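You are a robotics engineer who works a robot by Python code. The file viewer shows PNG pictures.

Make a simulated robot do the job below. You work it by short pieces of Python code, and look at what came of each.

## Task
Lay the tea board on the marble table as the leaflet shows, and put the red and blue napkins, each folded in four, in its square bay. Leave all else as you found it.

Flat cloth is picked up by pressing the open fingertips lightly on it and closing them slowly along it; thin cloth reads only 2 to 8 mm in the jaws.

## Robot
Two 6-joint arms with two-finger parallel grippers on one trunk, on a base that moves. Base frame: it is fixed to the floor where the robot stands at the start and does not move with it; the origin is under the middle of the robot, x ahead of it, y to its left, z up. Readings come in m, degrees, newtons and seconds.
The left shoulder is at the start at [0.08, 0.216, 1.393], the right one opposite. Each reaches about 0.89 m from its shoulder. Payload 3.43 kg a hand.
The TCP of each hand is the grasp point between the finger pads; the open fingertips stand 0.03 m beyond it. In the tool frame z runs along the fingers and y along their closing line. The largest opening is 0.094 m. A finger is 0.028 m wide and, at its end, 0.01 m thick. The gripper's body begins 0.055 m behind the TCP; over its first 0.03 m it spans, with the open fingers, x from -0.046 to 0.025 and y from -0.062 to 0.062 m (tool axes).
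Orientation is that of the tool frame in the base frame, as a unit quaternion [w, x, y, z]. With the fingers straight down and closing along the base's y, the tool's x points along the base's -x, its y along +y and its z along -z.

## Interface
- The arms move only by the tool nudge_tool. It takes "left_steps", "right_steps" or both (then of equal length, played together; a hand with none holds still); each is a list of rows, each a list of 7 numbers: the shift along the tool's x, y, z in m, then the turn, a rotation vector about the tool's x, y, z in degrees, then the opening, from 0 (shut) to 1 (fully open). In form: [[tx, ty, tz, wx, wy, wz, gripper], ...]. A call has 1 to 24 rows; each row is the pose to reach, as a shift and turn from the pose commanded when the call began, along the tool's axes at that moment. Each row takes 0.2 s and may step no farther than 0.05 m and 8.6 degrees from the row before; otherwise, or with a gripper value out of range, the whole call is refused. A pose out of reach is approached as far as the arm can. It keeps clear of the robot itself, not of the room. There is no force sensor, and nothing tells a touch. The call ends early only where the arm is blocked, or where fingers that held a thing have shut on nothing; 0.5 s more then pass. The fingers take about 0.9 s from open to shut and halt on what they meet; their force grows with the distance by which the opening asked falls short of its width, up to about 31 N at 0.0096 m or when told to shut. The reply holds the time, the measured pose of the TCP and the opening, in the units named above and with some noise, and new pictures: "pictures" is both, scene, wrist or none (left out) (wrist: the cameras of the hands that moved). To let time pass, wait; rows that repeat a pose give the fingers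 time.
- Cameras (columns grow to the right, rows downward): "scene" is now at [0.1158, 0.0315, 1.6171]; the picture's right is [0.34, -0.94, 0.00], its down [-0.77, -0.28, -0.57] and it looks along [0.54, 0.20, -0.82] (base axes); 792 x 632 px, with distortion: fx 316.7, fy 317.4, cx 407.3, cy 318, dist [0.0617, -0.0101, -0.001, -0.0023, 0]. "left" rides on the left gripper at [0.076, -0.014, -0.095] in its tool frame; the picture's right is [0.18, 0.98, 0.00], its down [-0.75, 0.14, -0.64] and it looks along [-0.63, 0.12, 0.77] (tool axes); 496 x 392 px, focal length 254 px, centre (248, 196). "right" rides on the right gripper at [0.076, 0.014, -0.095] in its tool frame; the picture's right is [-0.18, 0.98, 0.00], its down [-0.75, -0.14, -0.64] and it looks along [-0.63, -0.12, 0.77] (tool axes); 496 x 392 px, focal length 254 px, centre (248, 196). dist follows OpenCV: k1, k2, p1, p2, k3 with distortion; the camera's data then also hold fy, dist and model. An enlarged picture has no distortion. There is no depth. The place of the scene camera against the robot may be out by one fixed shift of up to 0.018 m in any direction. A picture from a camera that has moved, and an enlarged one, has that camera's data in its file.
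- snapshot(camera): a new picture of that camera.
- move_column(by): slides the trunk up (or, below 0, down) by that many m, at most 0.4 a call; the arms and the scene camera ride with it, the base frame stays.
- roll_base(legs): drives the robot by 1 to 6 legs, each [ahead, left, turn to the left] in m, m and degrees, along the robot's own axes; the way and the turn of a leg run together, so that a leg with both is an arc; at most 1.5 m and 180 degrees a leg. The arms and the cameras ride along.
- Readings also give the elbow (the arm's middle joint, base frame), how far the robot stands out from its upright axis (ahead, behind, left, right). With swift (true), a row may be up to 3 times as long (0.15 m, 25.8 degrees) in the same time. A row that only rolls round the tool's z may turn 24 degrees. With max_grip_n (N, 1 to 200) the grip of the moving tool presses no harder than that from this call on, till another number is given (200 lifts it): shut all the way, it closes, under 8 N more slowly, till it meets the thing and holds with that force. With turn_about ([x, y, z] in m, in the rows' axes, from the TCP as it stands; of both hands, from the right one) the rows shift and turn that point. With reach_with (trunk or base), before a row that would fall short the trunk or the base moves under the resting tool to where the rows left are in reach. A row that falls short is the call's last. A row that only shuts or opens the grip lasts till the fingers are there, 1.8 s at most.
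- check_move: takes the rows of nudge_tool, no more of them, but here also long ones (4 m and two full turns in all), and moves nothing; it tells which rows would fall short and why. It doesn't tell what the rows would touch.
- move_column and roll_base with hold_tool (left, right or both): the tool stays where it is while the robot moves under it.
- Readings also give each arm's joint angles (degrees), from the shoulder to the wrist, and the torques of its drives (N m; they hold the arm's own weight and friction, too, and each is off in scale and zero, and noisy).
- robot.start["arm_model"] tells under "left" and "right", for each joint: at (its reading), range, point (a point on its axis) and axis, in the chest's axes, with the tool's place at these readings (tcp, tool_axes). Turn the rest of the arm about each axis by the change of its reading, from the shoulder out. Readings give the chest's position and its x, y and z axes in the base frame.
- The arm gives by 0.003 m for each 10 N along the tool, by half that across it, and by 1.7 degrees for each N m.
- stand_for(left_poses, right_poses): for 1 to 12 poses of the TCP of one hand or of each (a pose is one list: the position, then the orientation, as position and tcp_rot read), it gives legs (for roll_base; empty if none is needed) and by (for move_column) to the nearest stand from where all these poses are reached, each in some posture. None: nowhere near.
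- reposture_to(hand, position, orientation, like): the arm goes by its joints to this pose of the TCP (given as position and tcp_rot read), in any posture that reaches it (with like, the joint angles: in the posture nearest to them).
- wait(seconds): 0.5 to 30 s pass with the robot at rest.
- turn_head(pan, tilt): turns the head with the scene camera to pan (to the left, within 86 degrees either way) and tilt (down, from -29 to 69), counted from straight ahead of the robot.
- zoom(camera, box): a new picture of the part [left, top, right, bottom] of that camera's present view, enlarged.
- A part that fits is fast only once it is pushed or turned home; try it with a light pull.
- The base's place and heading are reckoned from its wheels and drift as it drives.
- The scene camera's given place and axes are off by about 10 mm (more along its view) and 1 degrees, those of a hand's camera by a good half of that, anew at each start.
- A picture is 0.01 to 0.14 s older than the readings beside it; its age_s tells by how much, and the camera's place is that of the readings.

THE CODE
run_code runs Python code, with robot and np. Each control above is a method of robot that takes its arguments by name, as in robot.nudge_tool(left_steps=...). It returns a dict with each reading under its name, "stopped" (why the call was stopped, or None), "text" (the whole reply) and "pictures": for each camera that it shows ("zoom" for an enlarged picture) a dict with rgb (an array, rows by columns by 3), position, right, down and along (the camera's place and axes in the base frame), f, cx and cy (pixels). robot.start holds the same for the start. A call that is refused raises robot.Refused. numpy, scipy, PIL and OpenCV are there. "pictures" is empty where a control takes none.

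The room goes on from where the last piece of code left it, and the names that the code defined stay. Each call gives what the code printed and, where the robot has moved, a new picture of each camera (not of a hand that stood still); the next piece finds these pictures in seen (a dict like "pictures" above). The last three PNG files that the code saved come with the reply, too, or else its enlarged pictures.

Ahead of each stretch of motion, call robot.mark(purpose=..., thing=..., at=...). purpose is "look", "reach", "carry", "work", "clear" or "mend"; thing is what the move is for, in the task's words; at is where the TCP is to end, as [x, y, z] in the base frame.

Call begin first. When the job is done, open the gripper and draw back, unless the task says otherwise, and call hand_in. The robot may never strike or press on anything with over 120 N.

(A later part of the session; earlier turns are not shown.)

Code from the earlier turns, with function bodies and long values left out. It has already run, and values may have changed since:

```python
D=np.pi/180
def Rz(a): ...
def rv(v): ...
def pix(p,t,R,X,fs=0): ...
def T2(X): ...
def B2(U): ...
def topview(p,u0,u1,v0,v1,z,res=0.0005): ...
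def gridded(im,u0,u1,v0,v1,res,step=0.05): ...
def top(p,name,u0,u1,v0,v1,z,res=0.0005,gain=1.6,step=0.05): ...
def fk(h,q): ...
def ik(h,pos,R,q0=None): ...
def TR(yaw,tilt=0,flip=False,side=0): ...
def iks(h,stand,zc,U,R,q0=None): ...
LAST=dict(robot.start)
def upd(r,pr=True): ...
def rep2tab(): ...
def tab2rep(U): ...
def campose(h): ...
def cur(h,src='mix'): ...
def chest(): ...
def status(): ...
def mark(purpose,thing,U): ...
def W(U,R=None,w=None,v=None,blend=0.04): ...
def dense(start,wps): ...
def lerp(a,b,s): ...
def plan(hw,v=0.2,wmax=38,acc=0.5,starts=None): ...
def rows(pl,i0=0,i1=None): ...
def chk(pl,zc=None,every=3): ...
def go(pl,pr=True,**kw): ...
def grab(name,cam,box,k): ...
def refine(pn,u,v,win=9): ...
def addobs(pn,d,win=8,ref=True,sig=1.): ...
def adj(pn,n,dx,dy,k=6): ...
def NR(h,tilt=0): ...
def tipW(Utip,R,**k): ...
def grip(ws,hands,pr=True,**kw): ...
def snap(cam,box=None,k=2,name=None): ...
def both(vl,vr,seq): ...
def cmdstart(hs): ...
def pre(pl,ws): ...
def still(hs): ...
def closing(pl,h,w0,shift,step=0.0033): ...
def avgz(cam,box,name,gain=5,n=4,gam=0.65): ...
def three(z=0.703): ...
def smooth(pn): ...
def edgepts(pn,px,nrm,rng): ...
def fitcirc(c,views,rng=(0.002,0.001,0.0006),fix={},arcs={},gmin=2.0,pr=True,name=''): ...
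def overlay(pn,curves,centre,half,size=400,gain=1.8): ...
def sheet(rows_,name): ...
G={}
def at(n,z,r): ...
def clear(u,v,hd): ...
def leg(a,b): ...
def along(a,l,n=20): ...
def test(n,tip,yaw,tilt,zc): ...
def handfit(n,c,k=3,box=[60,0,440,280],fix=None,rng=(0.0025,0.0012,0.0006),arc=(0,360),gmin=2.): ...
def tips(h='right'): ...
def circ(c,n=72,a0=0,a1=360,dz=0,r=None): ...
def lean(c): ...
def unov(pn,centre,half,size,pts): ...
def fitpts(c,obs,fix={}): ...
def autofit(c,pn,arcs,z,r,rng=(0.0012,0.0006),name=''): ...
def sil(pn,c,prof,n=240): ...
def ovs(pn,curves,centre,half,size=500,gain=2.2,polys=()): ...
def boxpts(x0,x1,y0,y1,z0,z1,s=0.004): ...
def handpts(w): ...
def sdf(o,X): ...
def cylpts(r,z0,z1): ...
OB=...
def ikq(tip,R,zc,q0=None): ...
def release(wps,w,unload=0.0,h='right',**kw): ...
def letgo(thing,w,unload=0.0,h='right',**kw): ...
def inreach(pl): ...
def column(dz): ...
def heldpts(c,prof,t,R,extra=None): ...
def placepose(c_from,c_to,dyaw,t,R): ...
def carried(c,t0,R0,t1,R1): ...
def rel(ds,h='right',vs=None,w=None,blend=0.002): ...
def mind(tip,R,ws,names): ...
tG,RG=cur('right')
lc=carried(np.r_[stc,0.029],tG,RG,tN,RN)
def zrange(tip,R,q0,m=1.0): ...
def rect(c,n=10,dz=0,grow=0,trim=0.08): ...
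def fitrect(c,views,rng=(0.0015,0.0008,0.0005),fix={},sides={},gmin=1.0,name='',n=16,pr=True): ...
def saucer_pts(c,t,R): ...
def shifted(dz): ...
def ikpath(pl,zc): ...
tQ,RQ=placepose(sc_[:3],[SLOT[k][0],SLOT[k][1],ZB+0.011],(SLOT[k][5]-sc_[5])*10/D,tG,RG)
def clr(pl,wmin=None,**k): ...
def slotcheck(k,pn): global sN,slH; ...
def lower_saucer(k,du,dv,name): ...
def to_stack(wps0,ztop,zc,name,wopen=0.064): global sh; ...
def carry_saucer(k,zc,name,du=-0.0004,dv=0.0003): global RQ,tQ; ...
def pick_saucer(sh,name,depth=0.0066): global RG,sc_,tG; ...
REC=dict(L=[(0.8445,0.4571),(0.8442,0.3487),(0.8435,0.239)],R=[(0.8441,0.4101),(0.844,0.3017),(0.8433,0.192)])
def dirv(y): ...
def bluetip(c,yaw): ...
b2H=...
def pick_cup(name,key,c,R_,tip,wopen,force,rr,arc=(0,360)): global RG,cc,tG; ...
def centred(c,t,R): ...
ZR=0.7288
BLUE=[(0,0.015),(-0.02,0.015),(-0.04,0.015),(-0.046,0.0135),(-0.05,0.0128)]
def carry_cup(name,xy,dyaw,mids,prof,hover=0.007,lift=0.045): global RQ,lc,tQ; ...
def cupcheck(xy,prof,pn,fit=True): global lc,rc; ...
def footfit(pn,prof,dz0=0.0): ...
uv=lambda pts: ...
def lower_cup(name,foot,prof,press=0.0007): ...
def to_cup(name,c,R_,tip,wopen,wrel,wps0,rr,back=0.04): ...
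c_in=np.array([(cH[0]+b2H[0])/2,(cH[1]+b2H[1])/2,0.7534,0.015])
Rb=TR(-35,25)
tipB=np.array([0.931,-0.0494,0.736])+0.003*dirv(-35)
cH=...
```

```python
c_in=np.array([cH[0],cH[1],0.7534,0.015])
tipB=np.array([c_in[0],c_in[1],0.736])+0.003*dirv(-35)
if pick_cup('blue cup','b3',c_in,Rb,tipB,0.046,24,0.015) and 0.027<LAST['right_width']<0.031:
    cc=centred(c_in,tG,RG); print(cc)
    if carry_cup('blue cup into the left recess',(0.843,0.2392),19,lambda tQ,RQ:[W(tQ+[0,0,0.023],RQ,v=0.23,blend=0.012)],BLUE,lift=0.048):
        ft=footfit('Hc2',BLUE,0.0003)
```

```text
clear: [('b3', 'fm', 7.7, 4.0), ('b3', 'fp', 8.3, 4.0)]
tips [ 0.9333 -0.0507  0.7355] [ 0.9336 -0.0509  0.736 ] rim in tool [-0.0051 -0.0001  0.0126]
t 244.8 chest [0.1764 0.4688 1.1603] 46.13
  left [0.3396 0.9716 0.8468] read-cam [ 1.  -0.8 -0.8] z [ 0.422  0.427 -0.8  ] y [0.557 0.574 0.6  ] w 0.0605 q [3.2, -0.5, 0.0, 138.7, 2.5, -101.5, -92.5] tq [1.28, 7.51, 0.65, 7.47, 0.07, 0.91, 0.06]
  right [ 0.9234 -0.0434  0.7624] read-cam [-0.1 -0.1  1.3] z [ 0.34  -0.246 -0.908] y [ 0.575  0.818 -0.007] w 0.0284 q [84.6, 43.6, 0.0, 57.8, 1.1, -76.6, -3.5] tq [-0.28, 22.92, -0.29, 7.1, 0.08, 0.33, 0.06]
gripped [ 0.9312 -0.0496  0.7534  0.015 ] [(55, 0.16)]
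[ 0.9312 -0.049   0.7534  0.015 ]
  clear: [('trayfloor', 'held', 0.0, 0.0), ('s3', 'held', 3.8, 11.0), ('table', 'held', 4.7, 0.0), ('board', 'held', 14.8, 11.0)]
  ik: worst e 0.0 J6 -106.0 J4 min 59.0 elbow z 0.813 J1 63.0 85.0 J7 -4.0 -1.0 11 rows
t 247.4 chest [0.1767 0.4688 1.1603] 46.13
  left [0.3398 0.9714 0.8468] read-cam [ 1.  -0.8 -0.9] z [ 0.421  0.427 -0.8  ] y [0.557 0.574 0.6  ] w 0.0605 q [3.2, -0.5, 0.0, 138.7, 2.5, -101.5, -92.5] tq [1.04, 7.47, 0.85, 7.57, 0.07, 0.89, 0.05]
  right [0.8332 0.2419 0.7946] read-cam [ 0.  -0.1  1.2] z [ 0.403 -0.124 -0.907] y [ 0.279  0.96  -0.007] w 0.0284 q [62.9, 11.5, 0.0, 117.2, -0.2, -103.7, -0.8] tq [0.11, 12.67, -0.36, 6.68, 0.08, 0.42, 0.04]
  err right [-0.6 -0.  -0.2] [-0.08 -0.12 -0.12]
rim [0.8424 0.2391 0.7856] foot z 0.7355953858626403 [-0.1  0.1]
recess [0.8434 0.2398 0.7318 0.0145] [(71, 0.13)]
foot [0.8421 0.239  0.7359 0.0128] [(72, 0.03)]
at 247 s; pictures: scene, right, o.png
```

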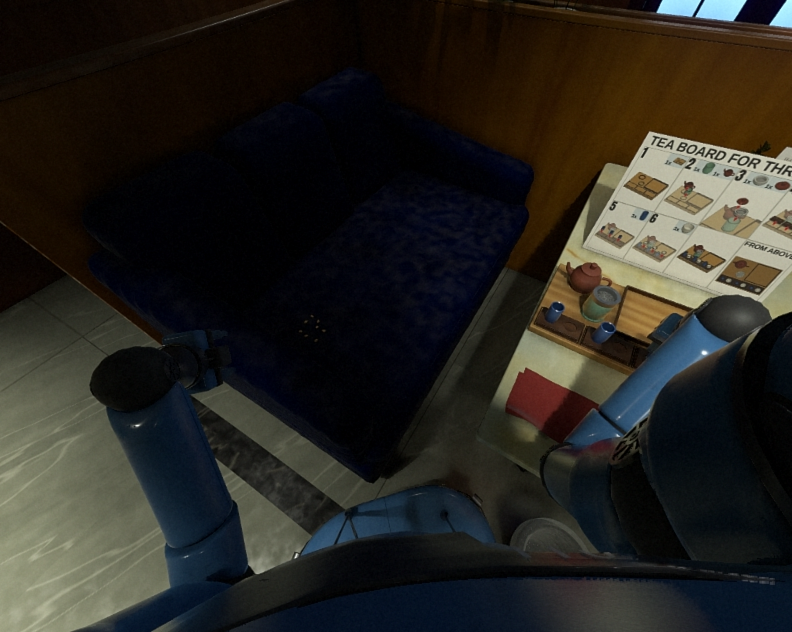

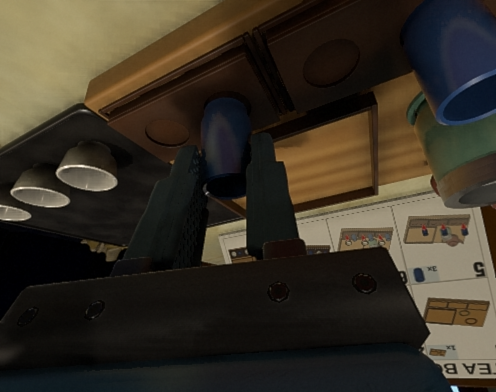

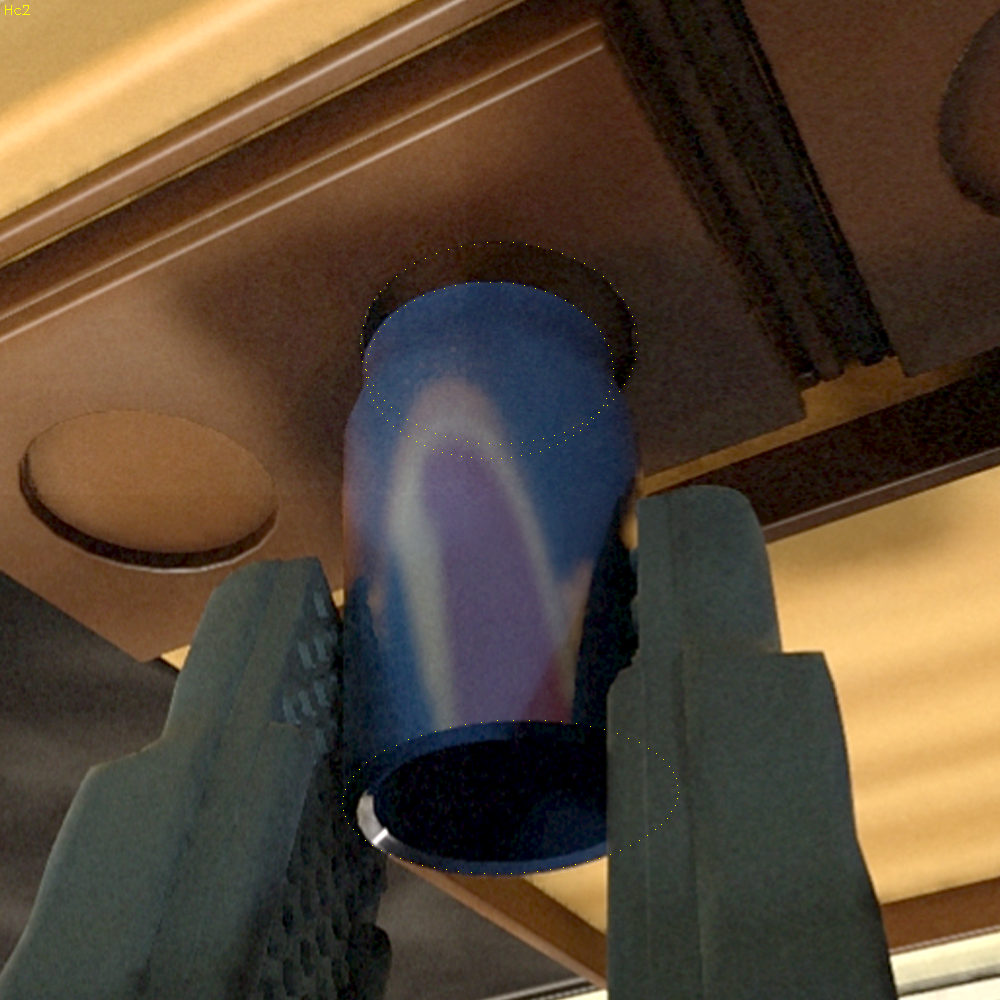

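```python
lower_cup('blue cup into the left recess',[0.8423,0.239,0.7357],BLUE)
grab('Hw','right',[0,100,170,240],6)
WH=[(0,0.0221),(-0.008,0.0215),(-0.016,0.0198),(-0.023,0.0165),(-0.026,0.0135),(-0.03,0.013)]
w1=fitcirc([0.8525,0.099,0.7333,0.0221],['Hw'],rng=(0.0015,0.0008),fix={2:0.7333,3:0.0221},name='w1',gmin=0.7)
ims=[ovs('Hw',[circ(w1),circ(w1,dz=-0.03,r=0.013)],[0.853,0.099,0.72],0.035,size=700,gain=3,polys=[sil('Hw',w1,WH)]),ovs('R7m',[circ(G['w3']),circ(G['w3'],dz=-0.03,r=0.013)],[0.853,-0.033,0.72],0.035,size=700,gain=2,polys=[sil('R7m',G['w3'],WH)])]
sheet([ims],'w')
```

```text
t 248.5 chest [0.1766 0.4689 1.1603] 46.13
  left [0.3397 0.9715 0.8468] read-cam [ 1.  -0.8 -0.9] z [ 0.422  0.427 -0.8  ] y [0.557 0.574 0.6  ] w 0.0605 q [3.2, -0.4, 0.0, 138.7, 2.5, -101.5, -92.5] tq [0.95, 7.5, 0.81, 7.77, 0.04, 0.93, 0.04]
  right [0.8349 0.2427 0.7874] read-cam [-0.  -0.   1.3] z [ 0.403 -0.124 -0.907] y [ 0.279  0.96  -0.008] w 0.0284 q [62.7, 11.1, 0.0, 116.2, -0.3, -102.3, -0.6] tq [-0.2, 12.31, -0.27, 6.49, 0.09, 0.27, 0.09]
  err right [ 0.7 -0.   0.4] [-0.02 -0.02  0.01]
rim [0.8442 0.24   0.7784] foot z 0.7283589838054954 [-0.1  0.1]
w1 [0.8521 0.0993 0.7333 0.0221] [(72, 0.09)]
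at 248 s; pictures: scene, right, o.png, w.png
```

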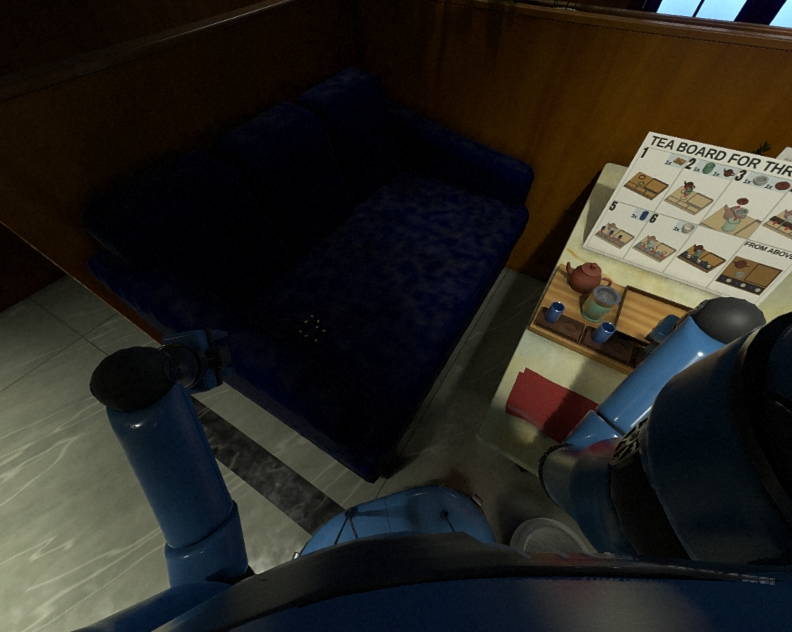

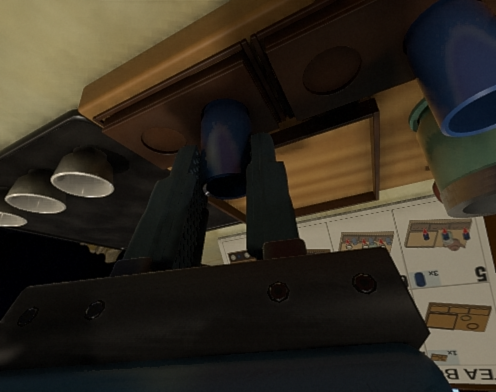

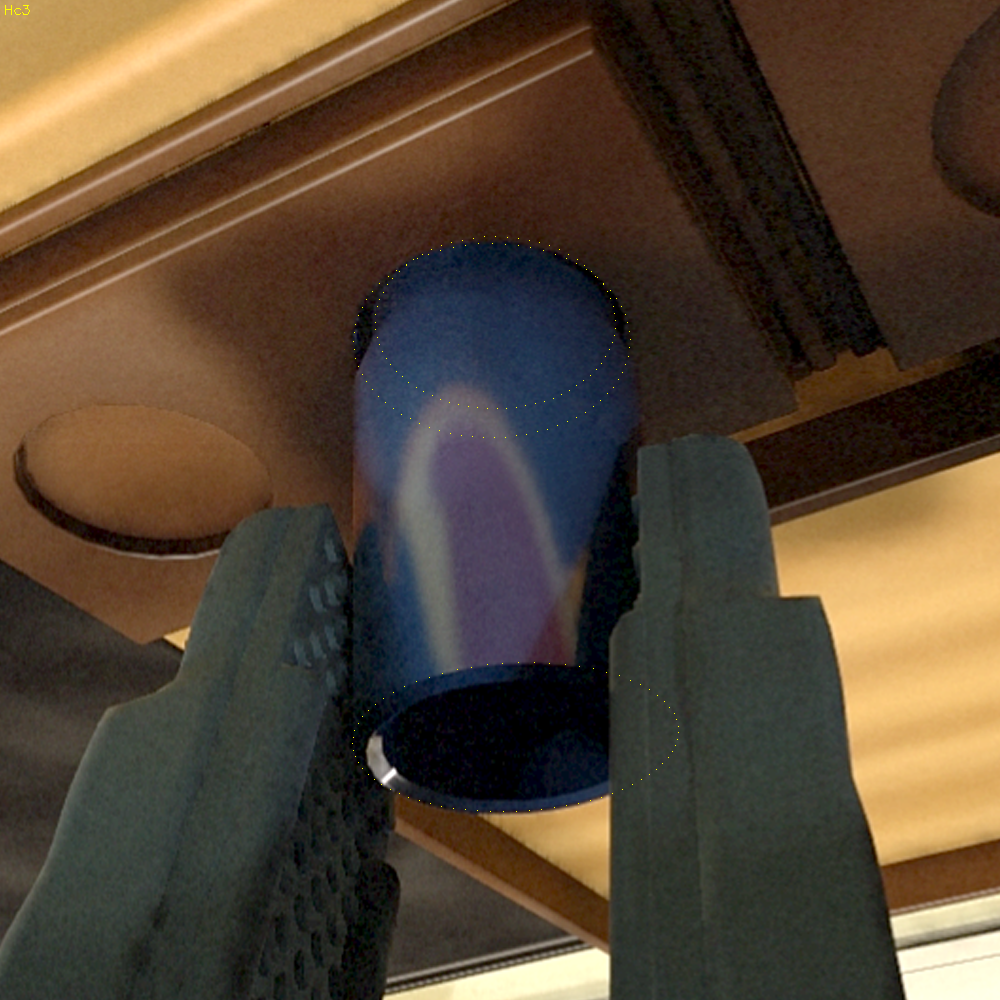

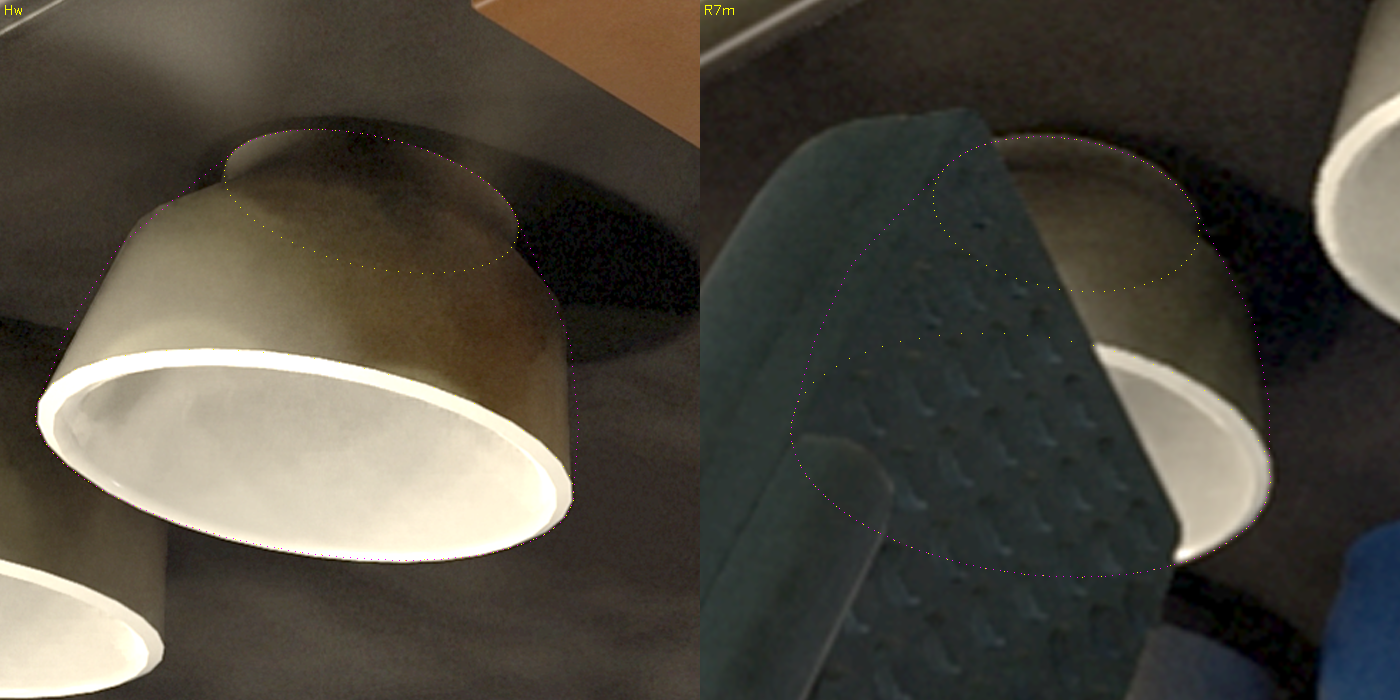

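```python
OB['B3']=('c',0.8438,0.2399,0.015,ZR,0.7788)
REC['R']=[(0.8438,0.4112),(0.8433,0.3025),(0.8432,0.1928)]
WH=[(0,0.0221),(-0.008,0.0208),(-0.017,0.0193),(-0.025,0.0135),(-0.03,0.013)]
for tl in (0,8):
  R_=TR(-90,tl); print('tilt',tl)
  for n,tip in (('w1',(0.8521,0.0993,0.721)),('w2',(0.852,0.033,0.721)),('w3',(0.852,-0.033,0.721)),('overB3',(0.8438,0.24,0.807)),('overB2',(0.8438,0.35,0.807)),('R1hi',(0.8438,0.411,0.807)),('R1',(0.8438,0.411,0.754)),('bay',(0.91,0.24,0.77)),('R2',(0.8438,0.3025,0.765)),('R3',(0.8438,0.193,0.765))):
    print('  ',n,zrange(tip,R_,[60,40,0,70,0,-100,70]))
```

```text
tilt 0
   w1 (1.135, 1.36)
   w2 (1.1, 1.315)
   w3 (1.045, 1.24)
   overB3 (1.265, 1.36)
   overB2 (1.275, 1.36)
   R1hi (1.275, 1.36)
   R1 (1.225, 1.36)
   bay (1.185, 1.36)
   R2 (1.235, 1.36)
   R3 (1.215, 1.36)
tilt 8
   w1 (1.12, 1.36)
   w2 (1.085, 1.345)
   w3 (1.04, 1.28)
   overB3 (1.255, 1.36)
   overB2 (1.275, 1.36)
   R1hi (1.28, 1.36)
   R1 (1.225, 1.36)
   bay (1.18, 1.36)
   R2 (1.225, 1.36)
   R3 (1.205, 1.36)
at 248 s; pictures: none, as the robot has not moved
```

```python
letgo('blue cup',0.046)
t,Rm=cur('right'); dzc=1.285-chest()[0][2]
mark('clear','blue cup',t+[0,0,dzc]); column(dzc)
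Rw=TR(-90,0); tipWc=np.array([0.8521,0.0993,0.721]); pre_=tipWc+[0,0,0.035]
pl=plan({'right':[tipW(pre_+[0,0.004,0.035],Rw,w=0.064,v=0.2,blend=0.025),tipW(pre_,Rw,w=0.064,v=0.12)]}); clr(pl); ikpath(pl,1.285)
if inreach(pl):
    mark('reach','white cup',pre_+[0,0,0.03]); r=go(pl)
    grab('Hb','right',[60,0,440,260],3)
    cH=fitcirc(w1,['Hb'],rng=(0.0015,0.0008,0.0005),fix={2:0.7333,3:0.0221},name='w1',gmin=0.7)
    w2=fitcirc([0.852,0.033,0.7333,0.0221],['Hb'],rng=(0.0015,0.0008,0.0005),fix={2:0.7333,3:0.0221},name='w2',gmin=0.7)
    sheet([[ovs('Hb',[circ(cH),circ(w2)],[0.852,0.085,0.73],0.06,size=700,gain=2)]],'o')
    avgz('scene',[500,295,680,425],'z2',gain=2.4,n=3)
```

```text
clear: []
  ik: worst e 0.0 J6 -104.0 J4 min 64.0 elbow z 0.937 J1 63.0 77.0 J7 1.0 59.0 14 rows
t 254.8 chest [0.1766 0.4687 1.2848] 46.13
  left [0.3395 0.9721 0.9717] read-cam [ 1.  -0.8 -0.9] z [ 0.421  0.428 -0.8  ] y [0.557 0.574 0.601] w 0.0605 q [3.4, -0.4, 0.0, 138.7, 2.5, -101.5, -92.6] tq [0.81, 7.74, 0.87, 7.3, 0.09, 0.88, 0.07]
  right [0.8522 0.0988 0.7862] read-cam [-0.2  0.1  1.2] z [-0.002  0.001 -1.   ] y [ 1.    -0.001 -0.002] w 0.0644 q [77.0, 31.8, 0.0, 64.2, 0.0, -96.1, 59.1] tq [-0.41, 19.91, -0.29, 6.7, 0.0, -0.04, 0.1]
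  err right [ 0.1 -0.5  0.2] [ 0.07  0.11 -0.08]
w1 [0.852  0.0987 0.7333 0.0221] [(72, 0.08)]
w2 [0.8521 0.0328 0.7333 0.0221] [(72, 0.03)]
at 255 s; pictures: scene, right, left, o.png, z2.png
```

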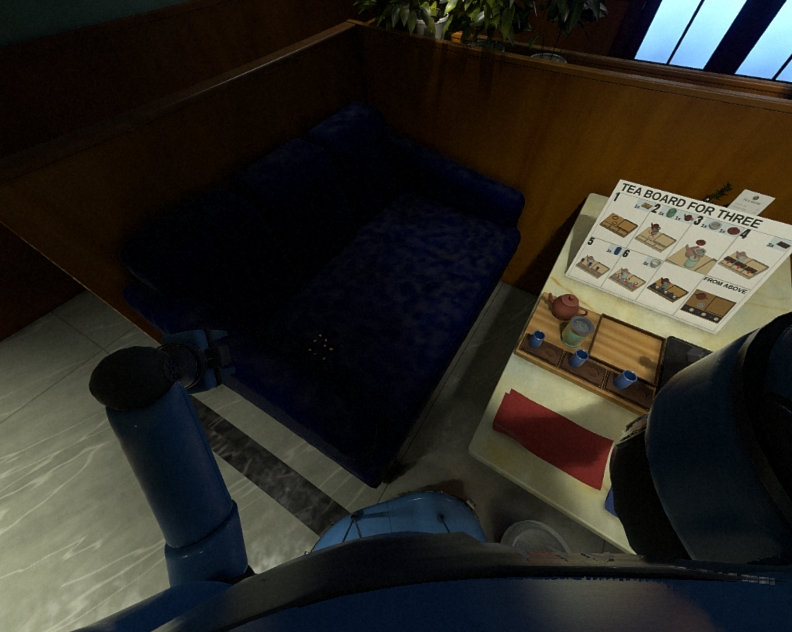

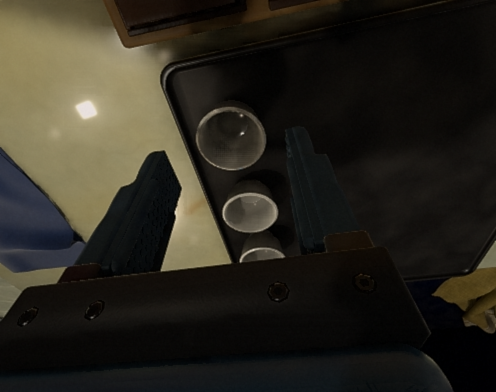

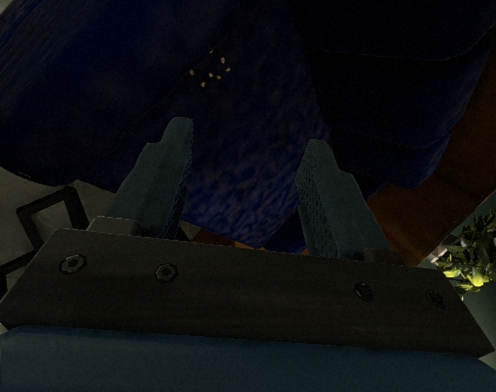

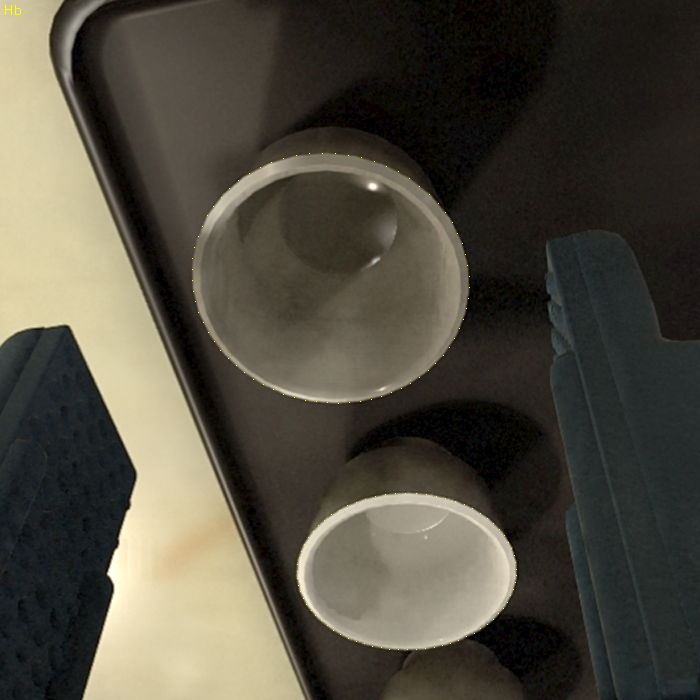

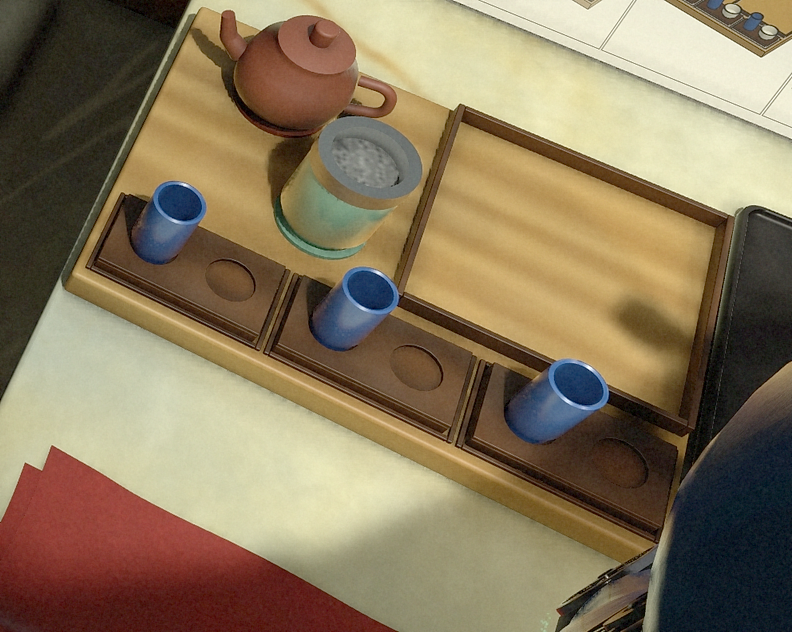

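```python
REC['R']=[(0.8440,0.4104),(0.8438,0.3019),(0.8432,0.1922)]
def wcheck(xy,pn):
    global lc,rc,rmf
    grab(pn,'right',[90,0,390,260],3)
    tN,RN=cur('right'); lc=carried(cc,tG,RG,tN,RN); print('rim',lc[:3],'foot z',lc[2]-0.03,lean(lc))
    rmf=fitcirc(lc[:4],[pn],rng=(0.0012,0.0006),fix={2:lc[2],3:0.0221},name='rim fit',gmin=0.7)
    rc=np.array([xy[0],xy[1],0.7318,0.0145])
    sheet([[ovs(pn,[circ(rmf),circ(rmf,dz=-0.03,r=0.013),circ(rc)],[xy[0],xy[1],0.75],0.05,size=900,gain=2.5)]],'o')
def carry_white(name,xy,mids,lift,hover=0.007):
    global tQ,RQ
    HC=heldpts(cc[:3],WH,tG,RG)
    tQ,RQ=placepose(cc[:3],[xy[0],xy[1],ZR+0.03],0,tG,RG)
    wps=[W(tG+[0,0,lift],RG,v=0.15,blend=0.02)]+mids(tQ,RQ)+[W(tQ+[0,0,hover],RQ,v=0.07)]
    pl=plan({'right':wps}); clr(pl,held=HC,lim=0.015); o=ikpath(pl,chest()[0][2])
    return pl
c_in=np.array([0.8520,0.0989,0.7333,0.0221])
if pick_cup('white cup','w1',c_in,Rw,np.array([c_in[0],c_in[1],0.7213]),0.062,20,0.0221):
    print(LAST['right_width'],centred(c_in,tG,RG))
    sheet([[ovs('Hc1',[circ(cc)],[cc[0],cc[1],0.725],0.045,size=700,gain=2.5)]],'o')
    pl=carry_white('white cup',REC['R'][0],lambda tQ,RQ:[W([0.846,0.185,tQ[2]+0.063],RQ,v=0.2,blend=0.025),W(tQ+[0,0,0.063],RQ,v=0.2,blend=0.009)],0.045)
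```

```text
clear: [('w1', 'fp', 7.9, 4.0), ('trayN', 'fm', 9.3, 4.0), ('w1', 'fm', 9.9, 4.0)]
tips [0.8519 0.099  0.7213] [0.852  0.0989 0.7213] rim in tool [-0.0001  0.      0.018 ]
t 257.6 chest [0.1767 0.4688 1.2848] 46.13
  left [0.3395 0.9721 0.9716] read-cam [ 1.1 -0.8 -0.8] z [ 0.421  0.428 -0.8  ] y [0.557 0.574 0.6  ] w 0.0605 q [3.4, -0.4, 0.0, 138.7, 2.5, -101.5, -92.6] tq [1.01, 7.64, 0.57, 7.59, 0.04, 0.91, 0.08]
  right [0.8526 0.0989 0.7516] read-cam [-0.2 -0.1  1.1] z [ 0.004  0.006 -1.   ] y [1.    0.008 0.004] w 0.0421 q [77.2, 32.2, 0.0, 57.3, 0.4, -89.4, 58.5] tq [0.08, 19.31, -0.3, 7.07, 0.11, -0.01, 0.03]
gripped [0.8525 0.0985 0.7333 0.0221] [(67, 0.1)]
0.0421 [0.8527 0.0989 0.7333 0.0221]
  clear: [('trayfloor', 'held', -0.1, 0.0), ('s1', 'held', 3.8, 15.0), ('table', 'held', 4.6, 0.0), ('trayN', 'fm', 10.3, 0.0), ('B1', 'held', 10.7, 13.75), ('B3', 'held', 12.8, 5.25), ('B2', 'held', 13.0, 8.25), ('board', 'held', 14.8, 15.0)]
  ik: worst e 0.0 J6 -113.0 J4 min 59.0 elbow z 0.948 J1 42.0 77.0 J7 59.0 94.0 15 rows
at 258 s; pictures: scene, right, o.png
```

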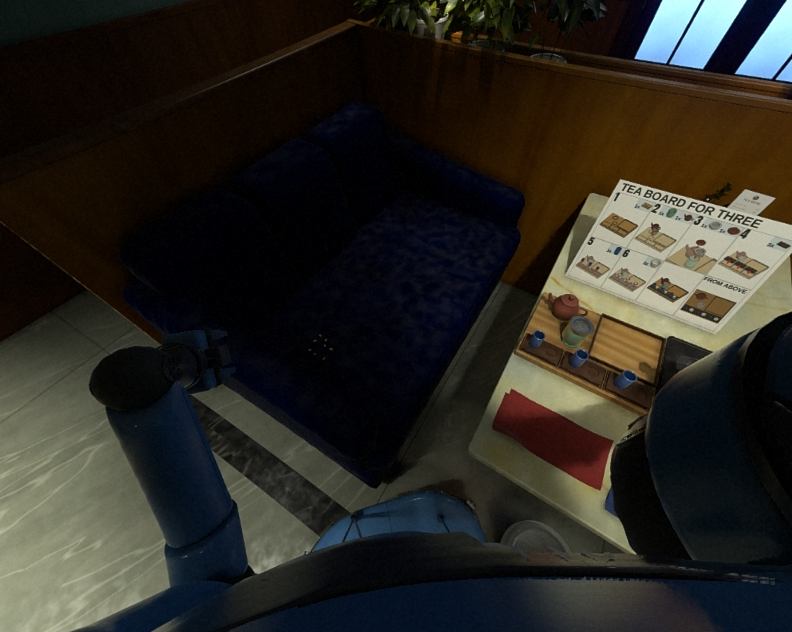

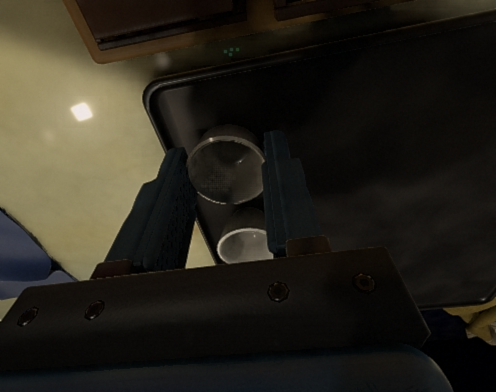

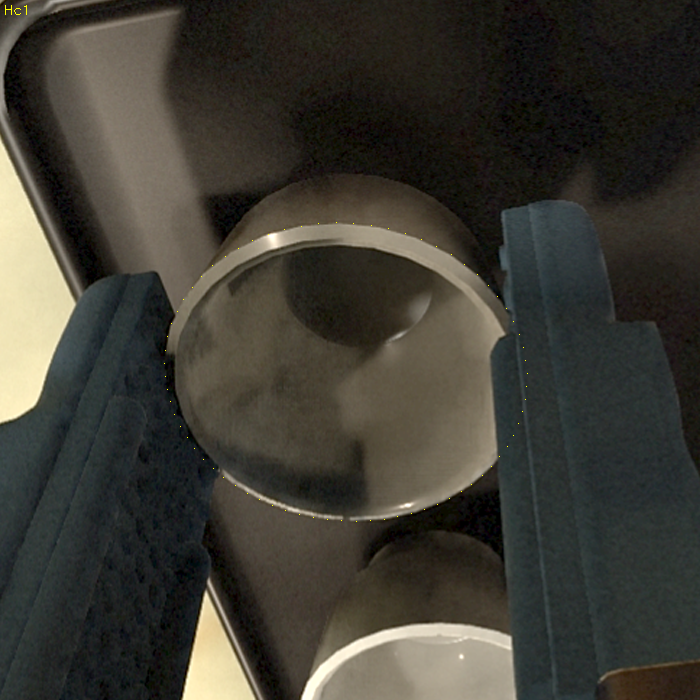

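```python
if inreach(pl):
    mark('carry','white cup into the right recess',tQ); r=go(pl); wcheck(REC['R'][0],'Hc2')
    avgz('scene',[505,310,585,380],'z2',gain=3,n=4)
```

```text
t 260.9 chest [0.1767 0.4689 1.2848] 46.13
  left [0.3395 0.9722 0.9716] read-cam [ 1.1 -0.8 -0.8] z [ 0.421  0.428 -0.8  ] y [0.557 0.574 0.6  ] w 0.0605 q [3.4, -0.4, 0.0, 138.7, 2.5, -101.5, -92.6] tq [1.0, 7.34, 0.77, 7.39, 0.07, 0.93, 0.11]
  right [0.8452 0.4111 0.7824] read-cam [-0.3  0.   1.2] z [ 0.    -0.001 -1.   ] y [1.    0.008 0.   ] w 0.0421 q [41.9, 17.0, 0.0, 86.8, -0.1, -103.8, 93.8] tq [-0.04, 14.7, -0.28, 7.18, 0.05, -0.02, 0.06]
  err right [ 1.2  0.3 -1.7] [-0.4   0.22 -0.01]
rim [0.8451 0.4106 0.7641] foot z 0.734084480651173 [0.2 0.4]
rim fit [0.8451 0.4105 0.7641 0.0221] [(60, 0.04)]
at 261 s; pictures: scene, right, o.png, z2.png
```

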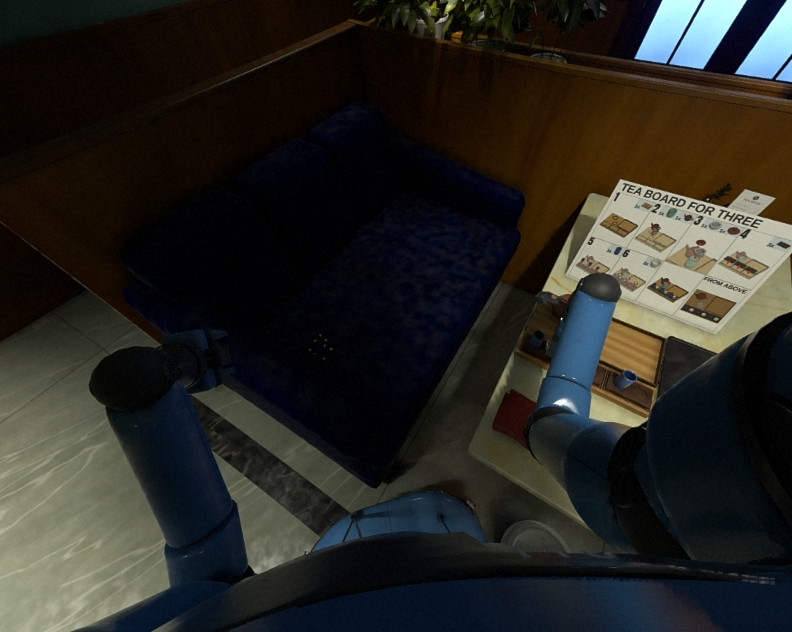

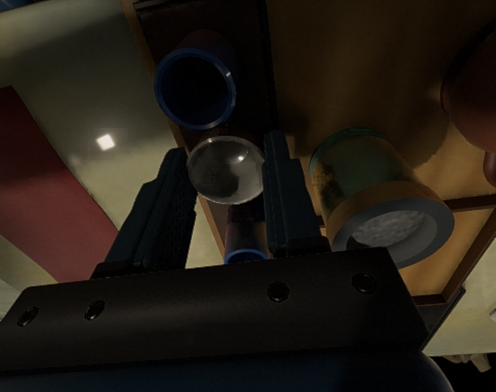

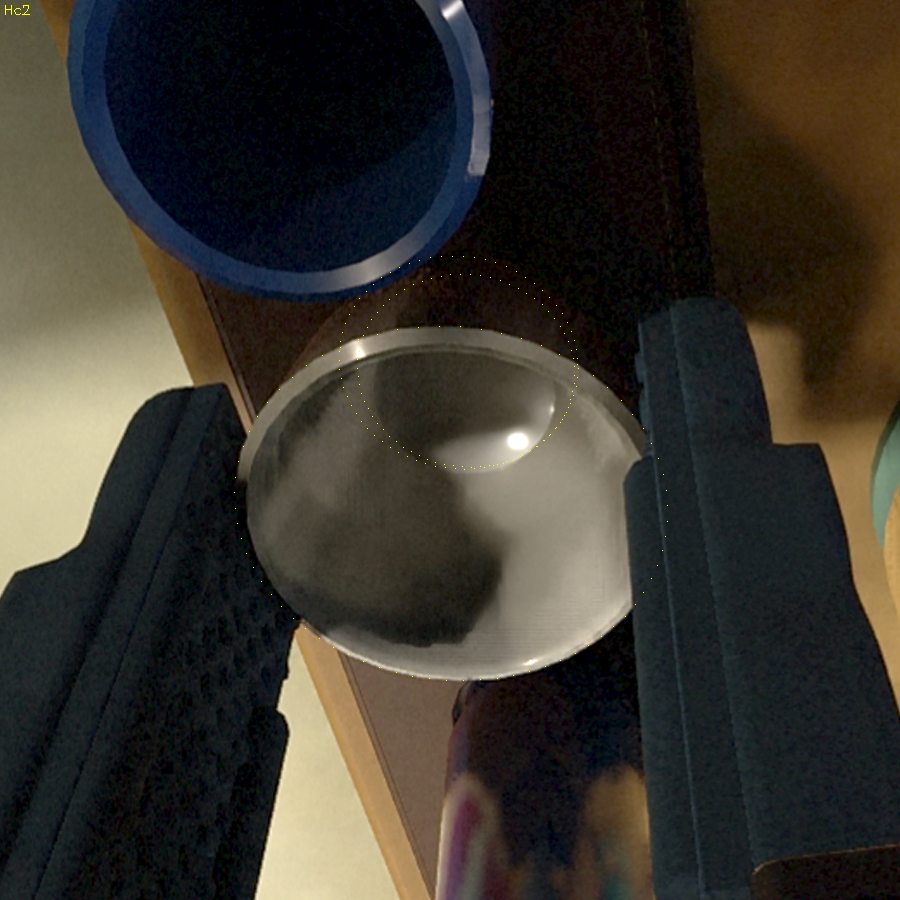

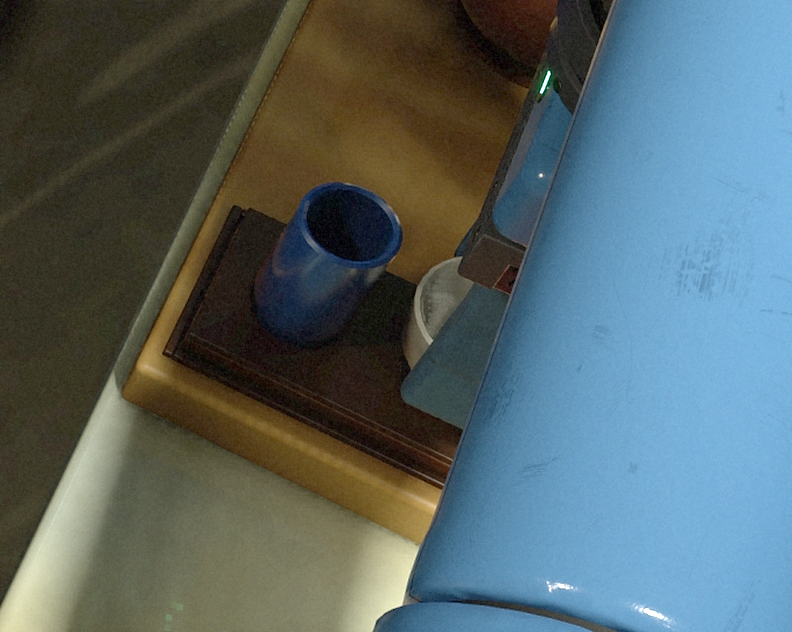

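```python
Bf=fitcirc([0.8442,0.4577,0.7788,0.015],['Hc2'],rng=(0.0015,0.0008,0.0005),fix={2:0.7788,3:0.015},name='B1',gmin=0.7)
def lower_white(xy,press=0.0008):
    foot=np.array([rmf[0]-0.03*lc[4]*10,rmf[1]-0.03*lc[5]*10,lc[2]-0.03])
    d=np.array([xy[0]-foot[0],xy[1]-foot[1],0]); print('shift',d)
    pl=rel([d+[0,0,-0.001],d+[0,0,ZR-foot[2]-press]],vs=[0.012,0.011],blend=0.001)
    mark('carry','white cup into the right recess',pl['path']['right'][-1][0]); r=go(pl); wcheck(xy,'Hc3')
xy=(np.array(REC['R'][0])+np.array([Bf[0]-0.0004,Bf[1]-0.047]))/2; print(xy)
if np.linalg.norm(xy-REC['R'][0])<0.001: lower_white(xy)
```

```text
B1 [0.8446 0.4579 0.7788 0.015 ] [(72, 0.13)]
[0.8441 0.4106]
shift [-0.0008  0.0003  0.    ]
t 262.0 chest [0.1766 0.4689 1.2848] 46.13
  left [0.3395 0.9722 0.9716] read-cam [ 1.  -0.8 -0.9] z [ 0.421  0.428 -0.8  ] y [0.557 0.574 0.6  ] w 0.0605 q [3.4, -0.4, 0.0, 138.7, 2.5, -101.5, -92.6] tq [0.9, 7.93, 0.65, 7.57, 0.07, 0.88, 0.09]
  right [0.8441 0.4115 0.7766] read-cam [-0.2 -0.   1.1] z [ 0.001 -0.001 -1.   ] y [1.    0.008 0.001] w 0.0421 q [41.8, 16.7, 0.0, 86.1, -0.1, -102.8, 93.9] tq [-0.24, 15.53, -0.28, 6.77, 0.01, -0.01, 0.08]
  err right [-0.2  0.2  0.3] [-0.01 -0.03 -0.  ]
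rim [0.844  0.411  0.7583] foot z 0.7282866820178241 [0.2 0.4]
rim fit [0.844  0.411  0.7583 0.0221] [(62, 0.06)]
at 262 s; pictures: scene, right, o.png
```

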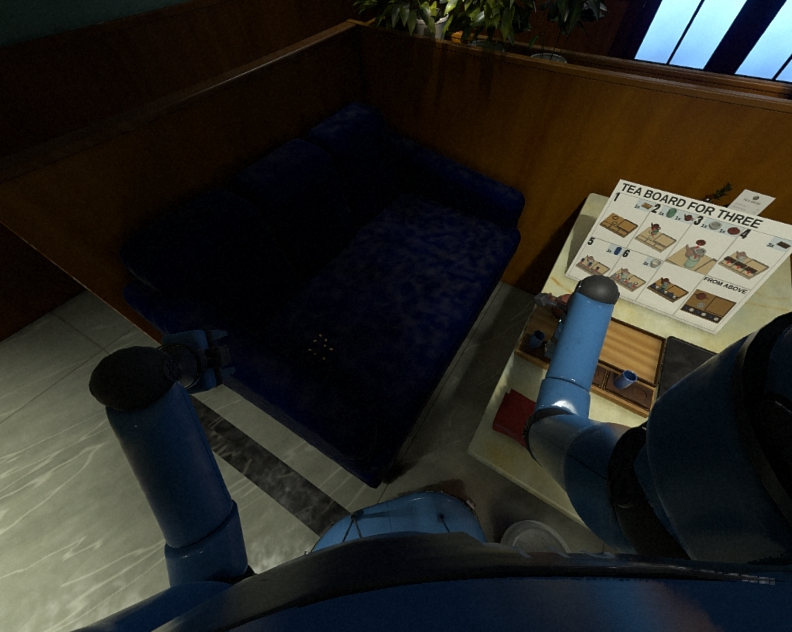

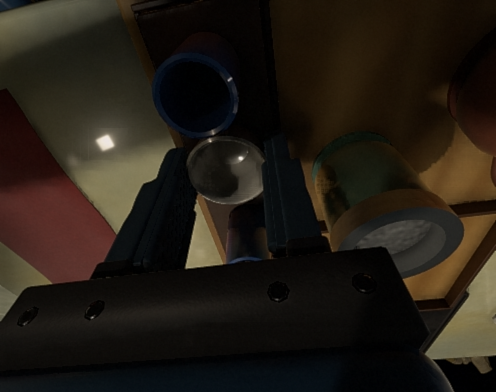

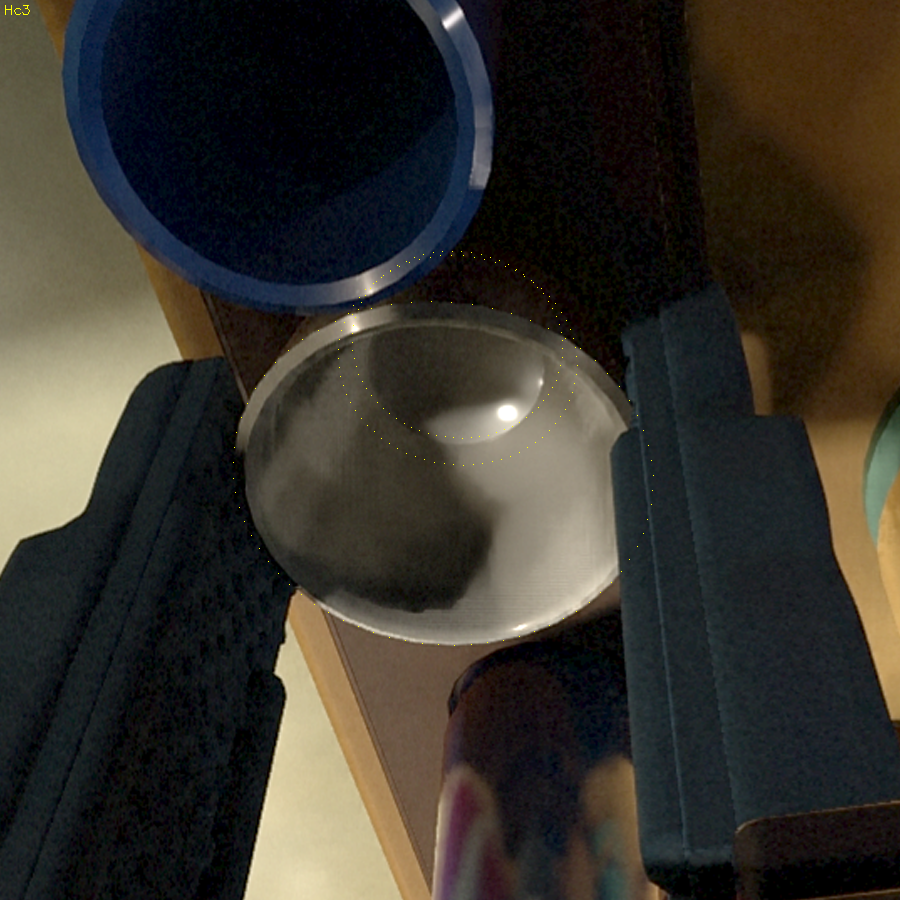

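```python
OB['W1']=('c',0.844,0.411,0.0221,ZR,0.7588)
tipWc=np.array([w2[0],w2[1],0.7213])
cH=to_cup('white cup',w2,Rw,tipWc,0.064,0.054,lambda tp,Rm:[tipW(tp+[0,0,0.06],Rm,w=0.054,v=0.15,blend=0.012),tipW([0.845,0.19,0.803],Rw,w=0.06,v=0.23,blend=0.04),tipW(tipWc+[0,0.006,0.055],Rw,w=0.064,v=0.23,blend=0.015)],0.0221,back=0.032)
```

```text
clear: [('W1', 'fm', 4.6, 0.0), ('W1', 'fp', 5.2, 0.0), ('green', 'fp', 12.0, 0.0), ('s1', 'fm', 14.2, 0.0), ('s1', 'fp', 14.2, 0.0)]
  ik: worst e 0.0 J6 -113.0 J4 min 49.0 elbow z 0.949 J1 42.0 83.0 J7 53.0 94.0 13 rows
t 265.9 chest [0.1765 0.4688 1.2848] 46.13
  left [0.3394 0.9722 0.9717] read-cam [ 1.1 -0.8 -0.9] z [ 0.421  0.428 -0.8  ] y [0.557 0.574 0.601] w 0.0605 q [3.4, -0.4, 0.0, 138.7, 2.5, -101.5, -92.6] tq [0.78, 7.59, 0.84, 7.3, 0.04, 0.89, 0.06]
  right [0.8505 0.0325 0.7829] read-cam [-0.2  0.1  1.3] z [ 0.002 -0.    -1.   ] y [1.    0.    0.002] w 0.063 q [82.8, 39.6, 0.0, 49.9, 0.1, -89.4, 53.3] tq [-0.1, 22.05, -0.29, 6.46, 0.01, -0.01, 0.05]
  err right [-1.6 -0.2 -0.4] [-0.02 -0.12  0.02]
white cup [0.8523 0.0328 0.7333 0.0221] [(72, 0.12)]
at 266 s; pictures: scene, right, o.png, z2.png
```

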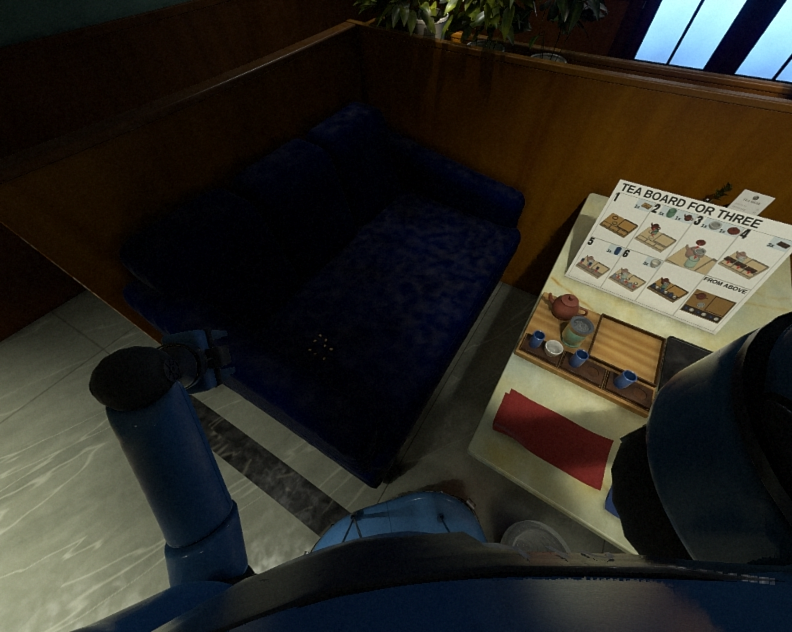

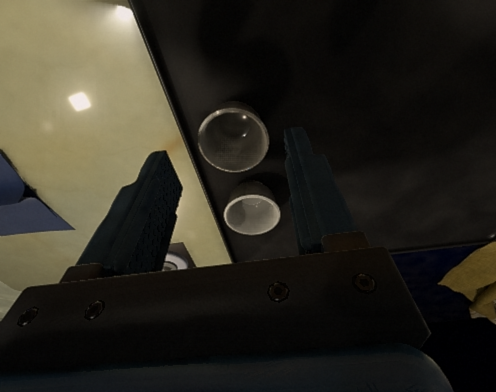

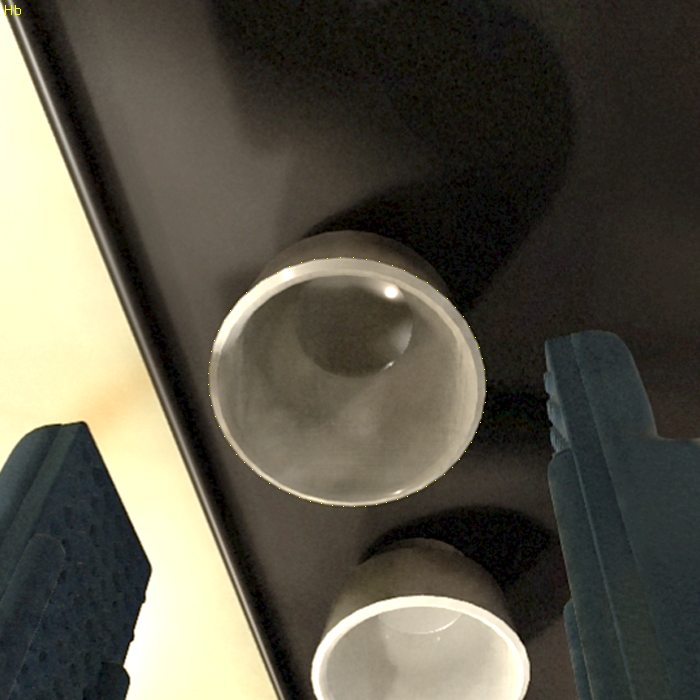

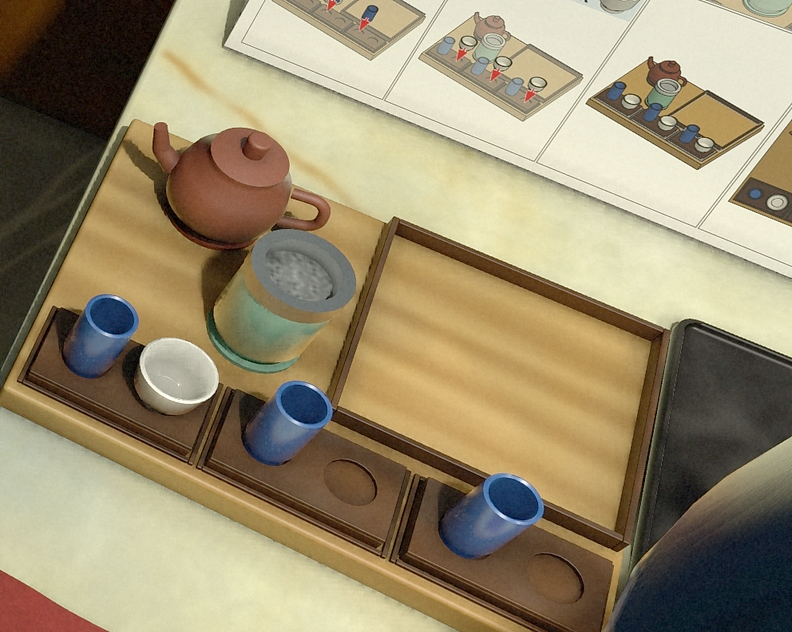

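```python
w3=fitcirc([0.852,-0.0333,0.7333,0.0221],['Hb'],rng=(0.0015,0.0008,0.0005),fix={2:0.7333,3:0.0221},name='w3',gmin=0.7)
c_in=np.array([0.8522,0.0328,0.7333,0.0221])
if pick_cup('white cup','w2',c_in,Rw,np.array([c_in[0],c_in[1],0.7213]),0.062,20,0.0221) and 0.04<LAST['right_width']<0.045:
    print(centred(c_in,tG,RG))
    pl=carry_white('white cup',REC['R'][1],lambda tQ,RQ:[W([0.846,0.18,tQ[2]+0.064],RQ,v=0.22,blend=0.025),W(tQ+[-0.0005,0,0.064],RQ,v=0.2,blend=0.009)],0.035,hover=0.008)
    if inreach(pl):
        mark('carry','white cup into the right recess',tQ); r=go(pl); wcheck(REC['R'][1],'Hc2')
        Bf=fitcirc([0.8438,0.3492,0.7788,0.015],['Hc2'],rng=(0.0015,0.0008,0.0005),fix={2:0.7788,3:0.015},name='B2',gmin=0.7)
```

```text
w3 [ 0.8524 -0.033   0.7333  0.0221] [(72, 0.03)]
  clear: [('w2', 'fp', 7.9, 2.25), ('trayN', 'fm', 9.3, 4.0), ('w2', 'fm', 9.7, 4.0)]
tips [0.8521 0.0332 0.7207] [0.8522 0.0328 0.7213] rim in tool [-0.0004  0.0001  0.0174]
t 268.9 chest [0.1766 0.4688 1.2848] 46.13
  left [0.3394 0.9722 0.9716] read-cam [ 1.1 -0.8 -0.8] z [ 0.421  0.428 -0.8  ] y [0.557 0.574 0.6  ] w 0.0605 q [3.4, -0.4, 0.0, 138.7, 2.5, -101.5, -92.6] tq [0.98, 7.65, 1.13, 7.22, 0.07, 0.89, 0.02]
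  right [0.852  0.0327 0.7517] read-cam [-0.2 -0.   1.1] z [ 0.  0. -1.] y [ 1.    -0.001  0.   ] w 0.0421 q [82.7, 41.7, 0.0, 40.3, 0.0, -82.0, 53.5] tq [-0.9, 21.65, -0.28, 6.07, 0.09, 0.06, 0.11]
gripped [0.852  0.0323 0.7333 0.0221] [(62, 0.1)]
[0.852  0.0328 0.7333 0.0221]
  clear: [('trayfloor', 'held', -0.1, 0.0), ('table', 'held', 4.6, 0.0), ('s2', 'held', 4.8, 14.0), ('trayN', 'fm', 10.3, 0.0), ('B2', 'held', 10.6, 12.75), ('B3', 'held', 13.8, 6.75)]
  ik: worst e 0.0 J6 -113.0 J4 min 43.0 elbow z 0.951 J1 55.0 83.0 J7 54.0 81.0 14 rows
t 272.1 chest [0.1767 0.4689 1.2848] 46.13
  left [0.3395 0.9722 0.9716] read-cam [ 1.1 -0.8 -0.8] z [ 0.421  0.428 -0.8  ] y [0.557 0.574 0.6  ] w 0.0605 q [3.4, -0.4, 0.0, 138.7, 2.5, -101.5, -92.6] tq [0.81, 7.65, 0.84, 7.52, 0.05, 0.96, 0.09]
  right [0.8447 0.3028 0.7848] read-cam [-0.2 -0.   1.3] z [ 0.  0. -1.] y [ 1.    -0.001  0.   ] w 0.0421 q [55.4, 17.7, 0.0, 86.1, 0.0, -103.8, 80.8] tq [-0.21, 14.97, -0.41, 7.16, 0.03, -0.03, 0.07]
  err right [ 0.9  0.5 -0.4] [-0.01 -0.01  0.03]
rim [0.8447 0.3024 0.7664] foot z 0.7364112635376867 [-0.  0.]
rim fit [0.8447 0.3023 0.7664 0.0221] [(58, 0.12)]
B2 [0.8438 0.3489 0.7788 0.015 ] [(72, 0.13)]
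at 272 s; pictures: scene, right, o.png
```

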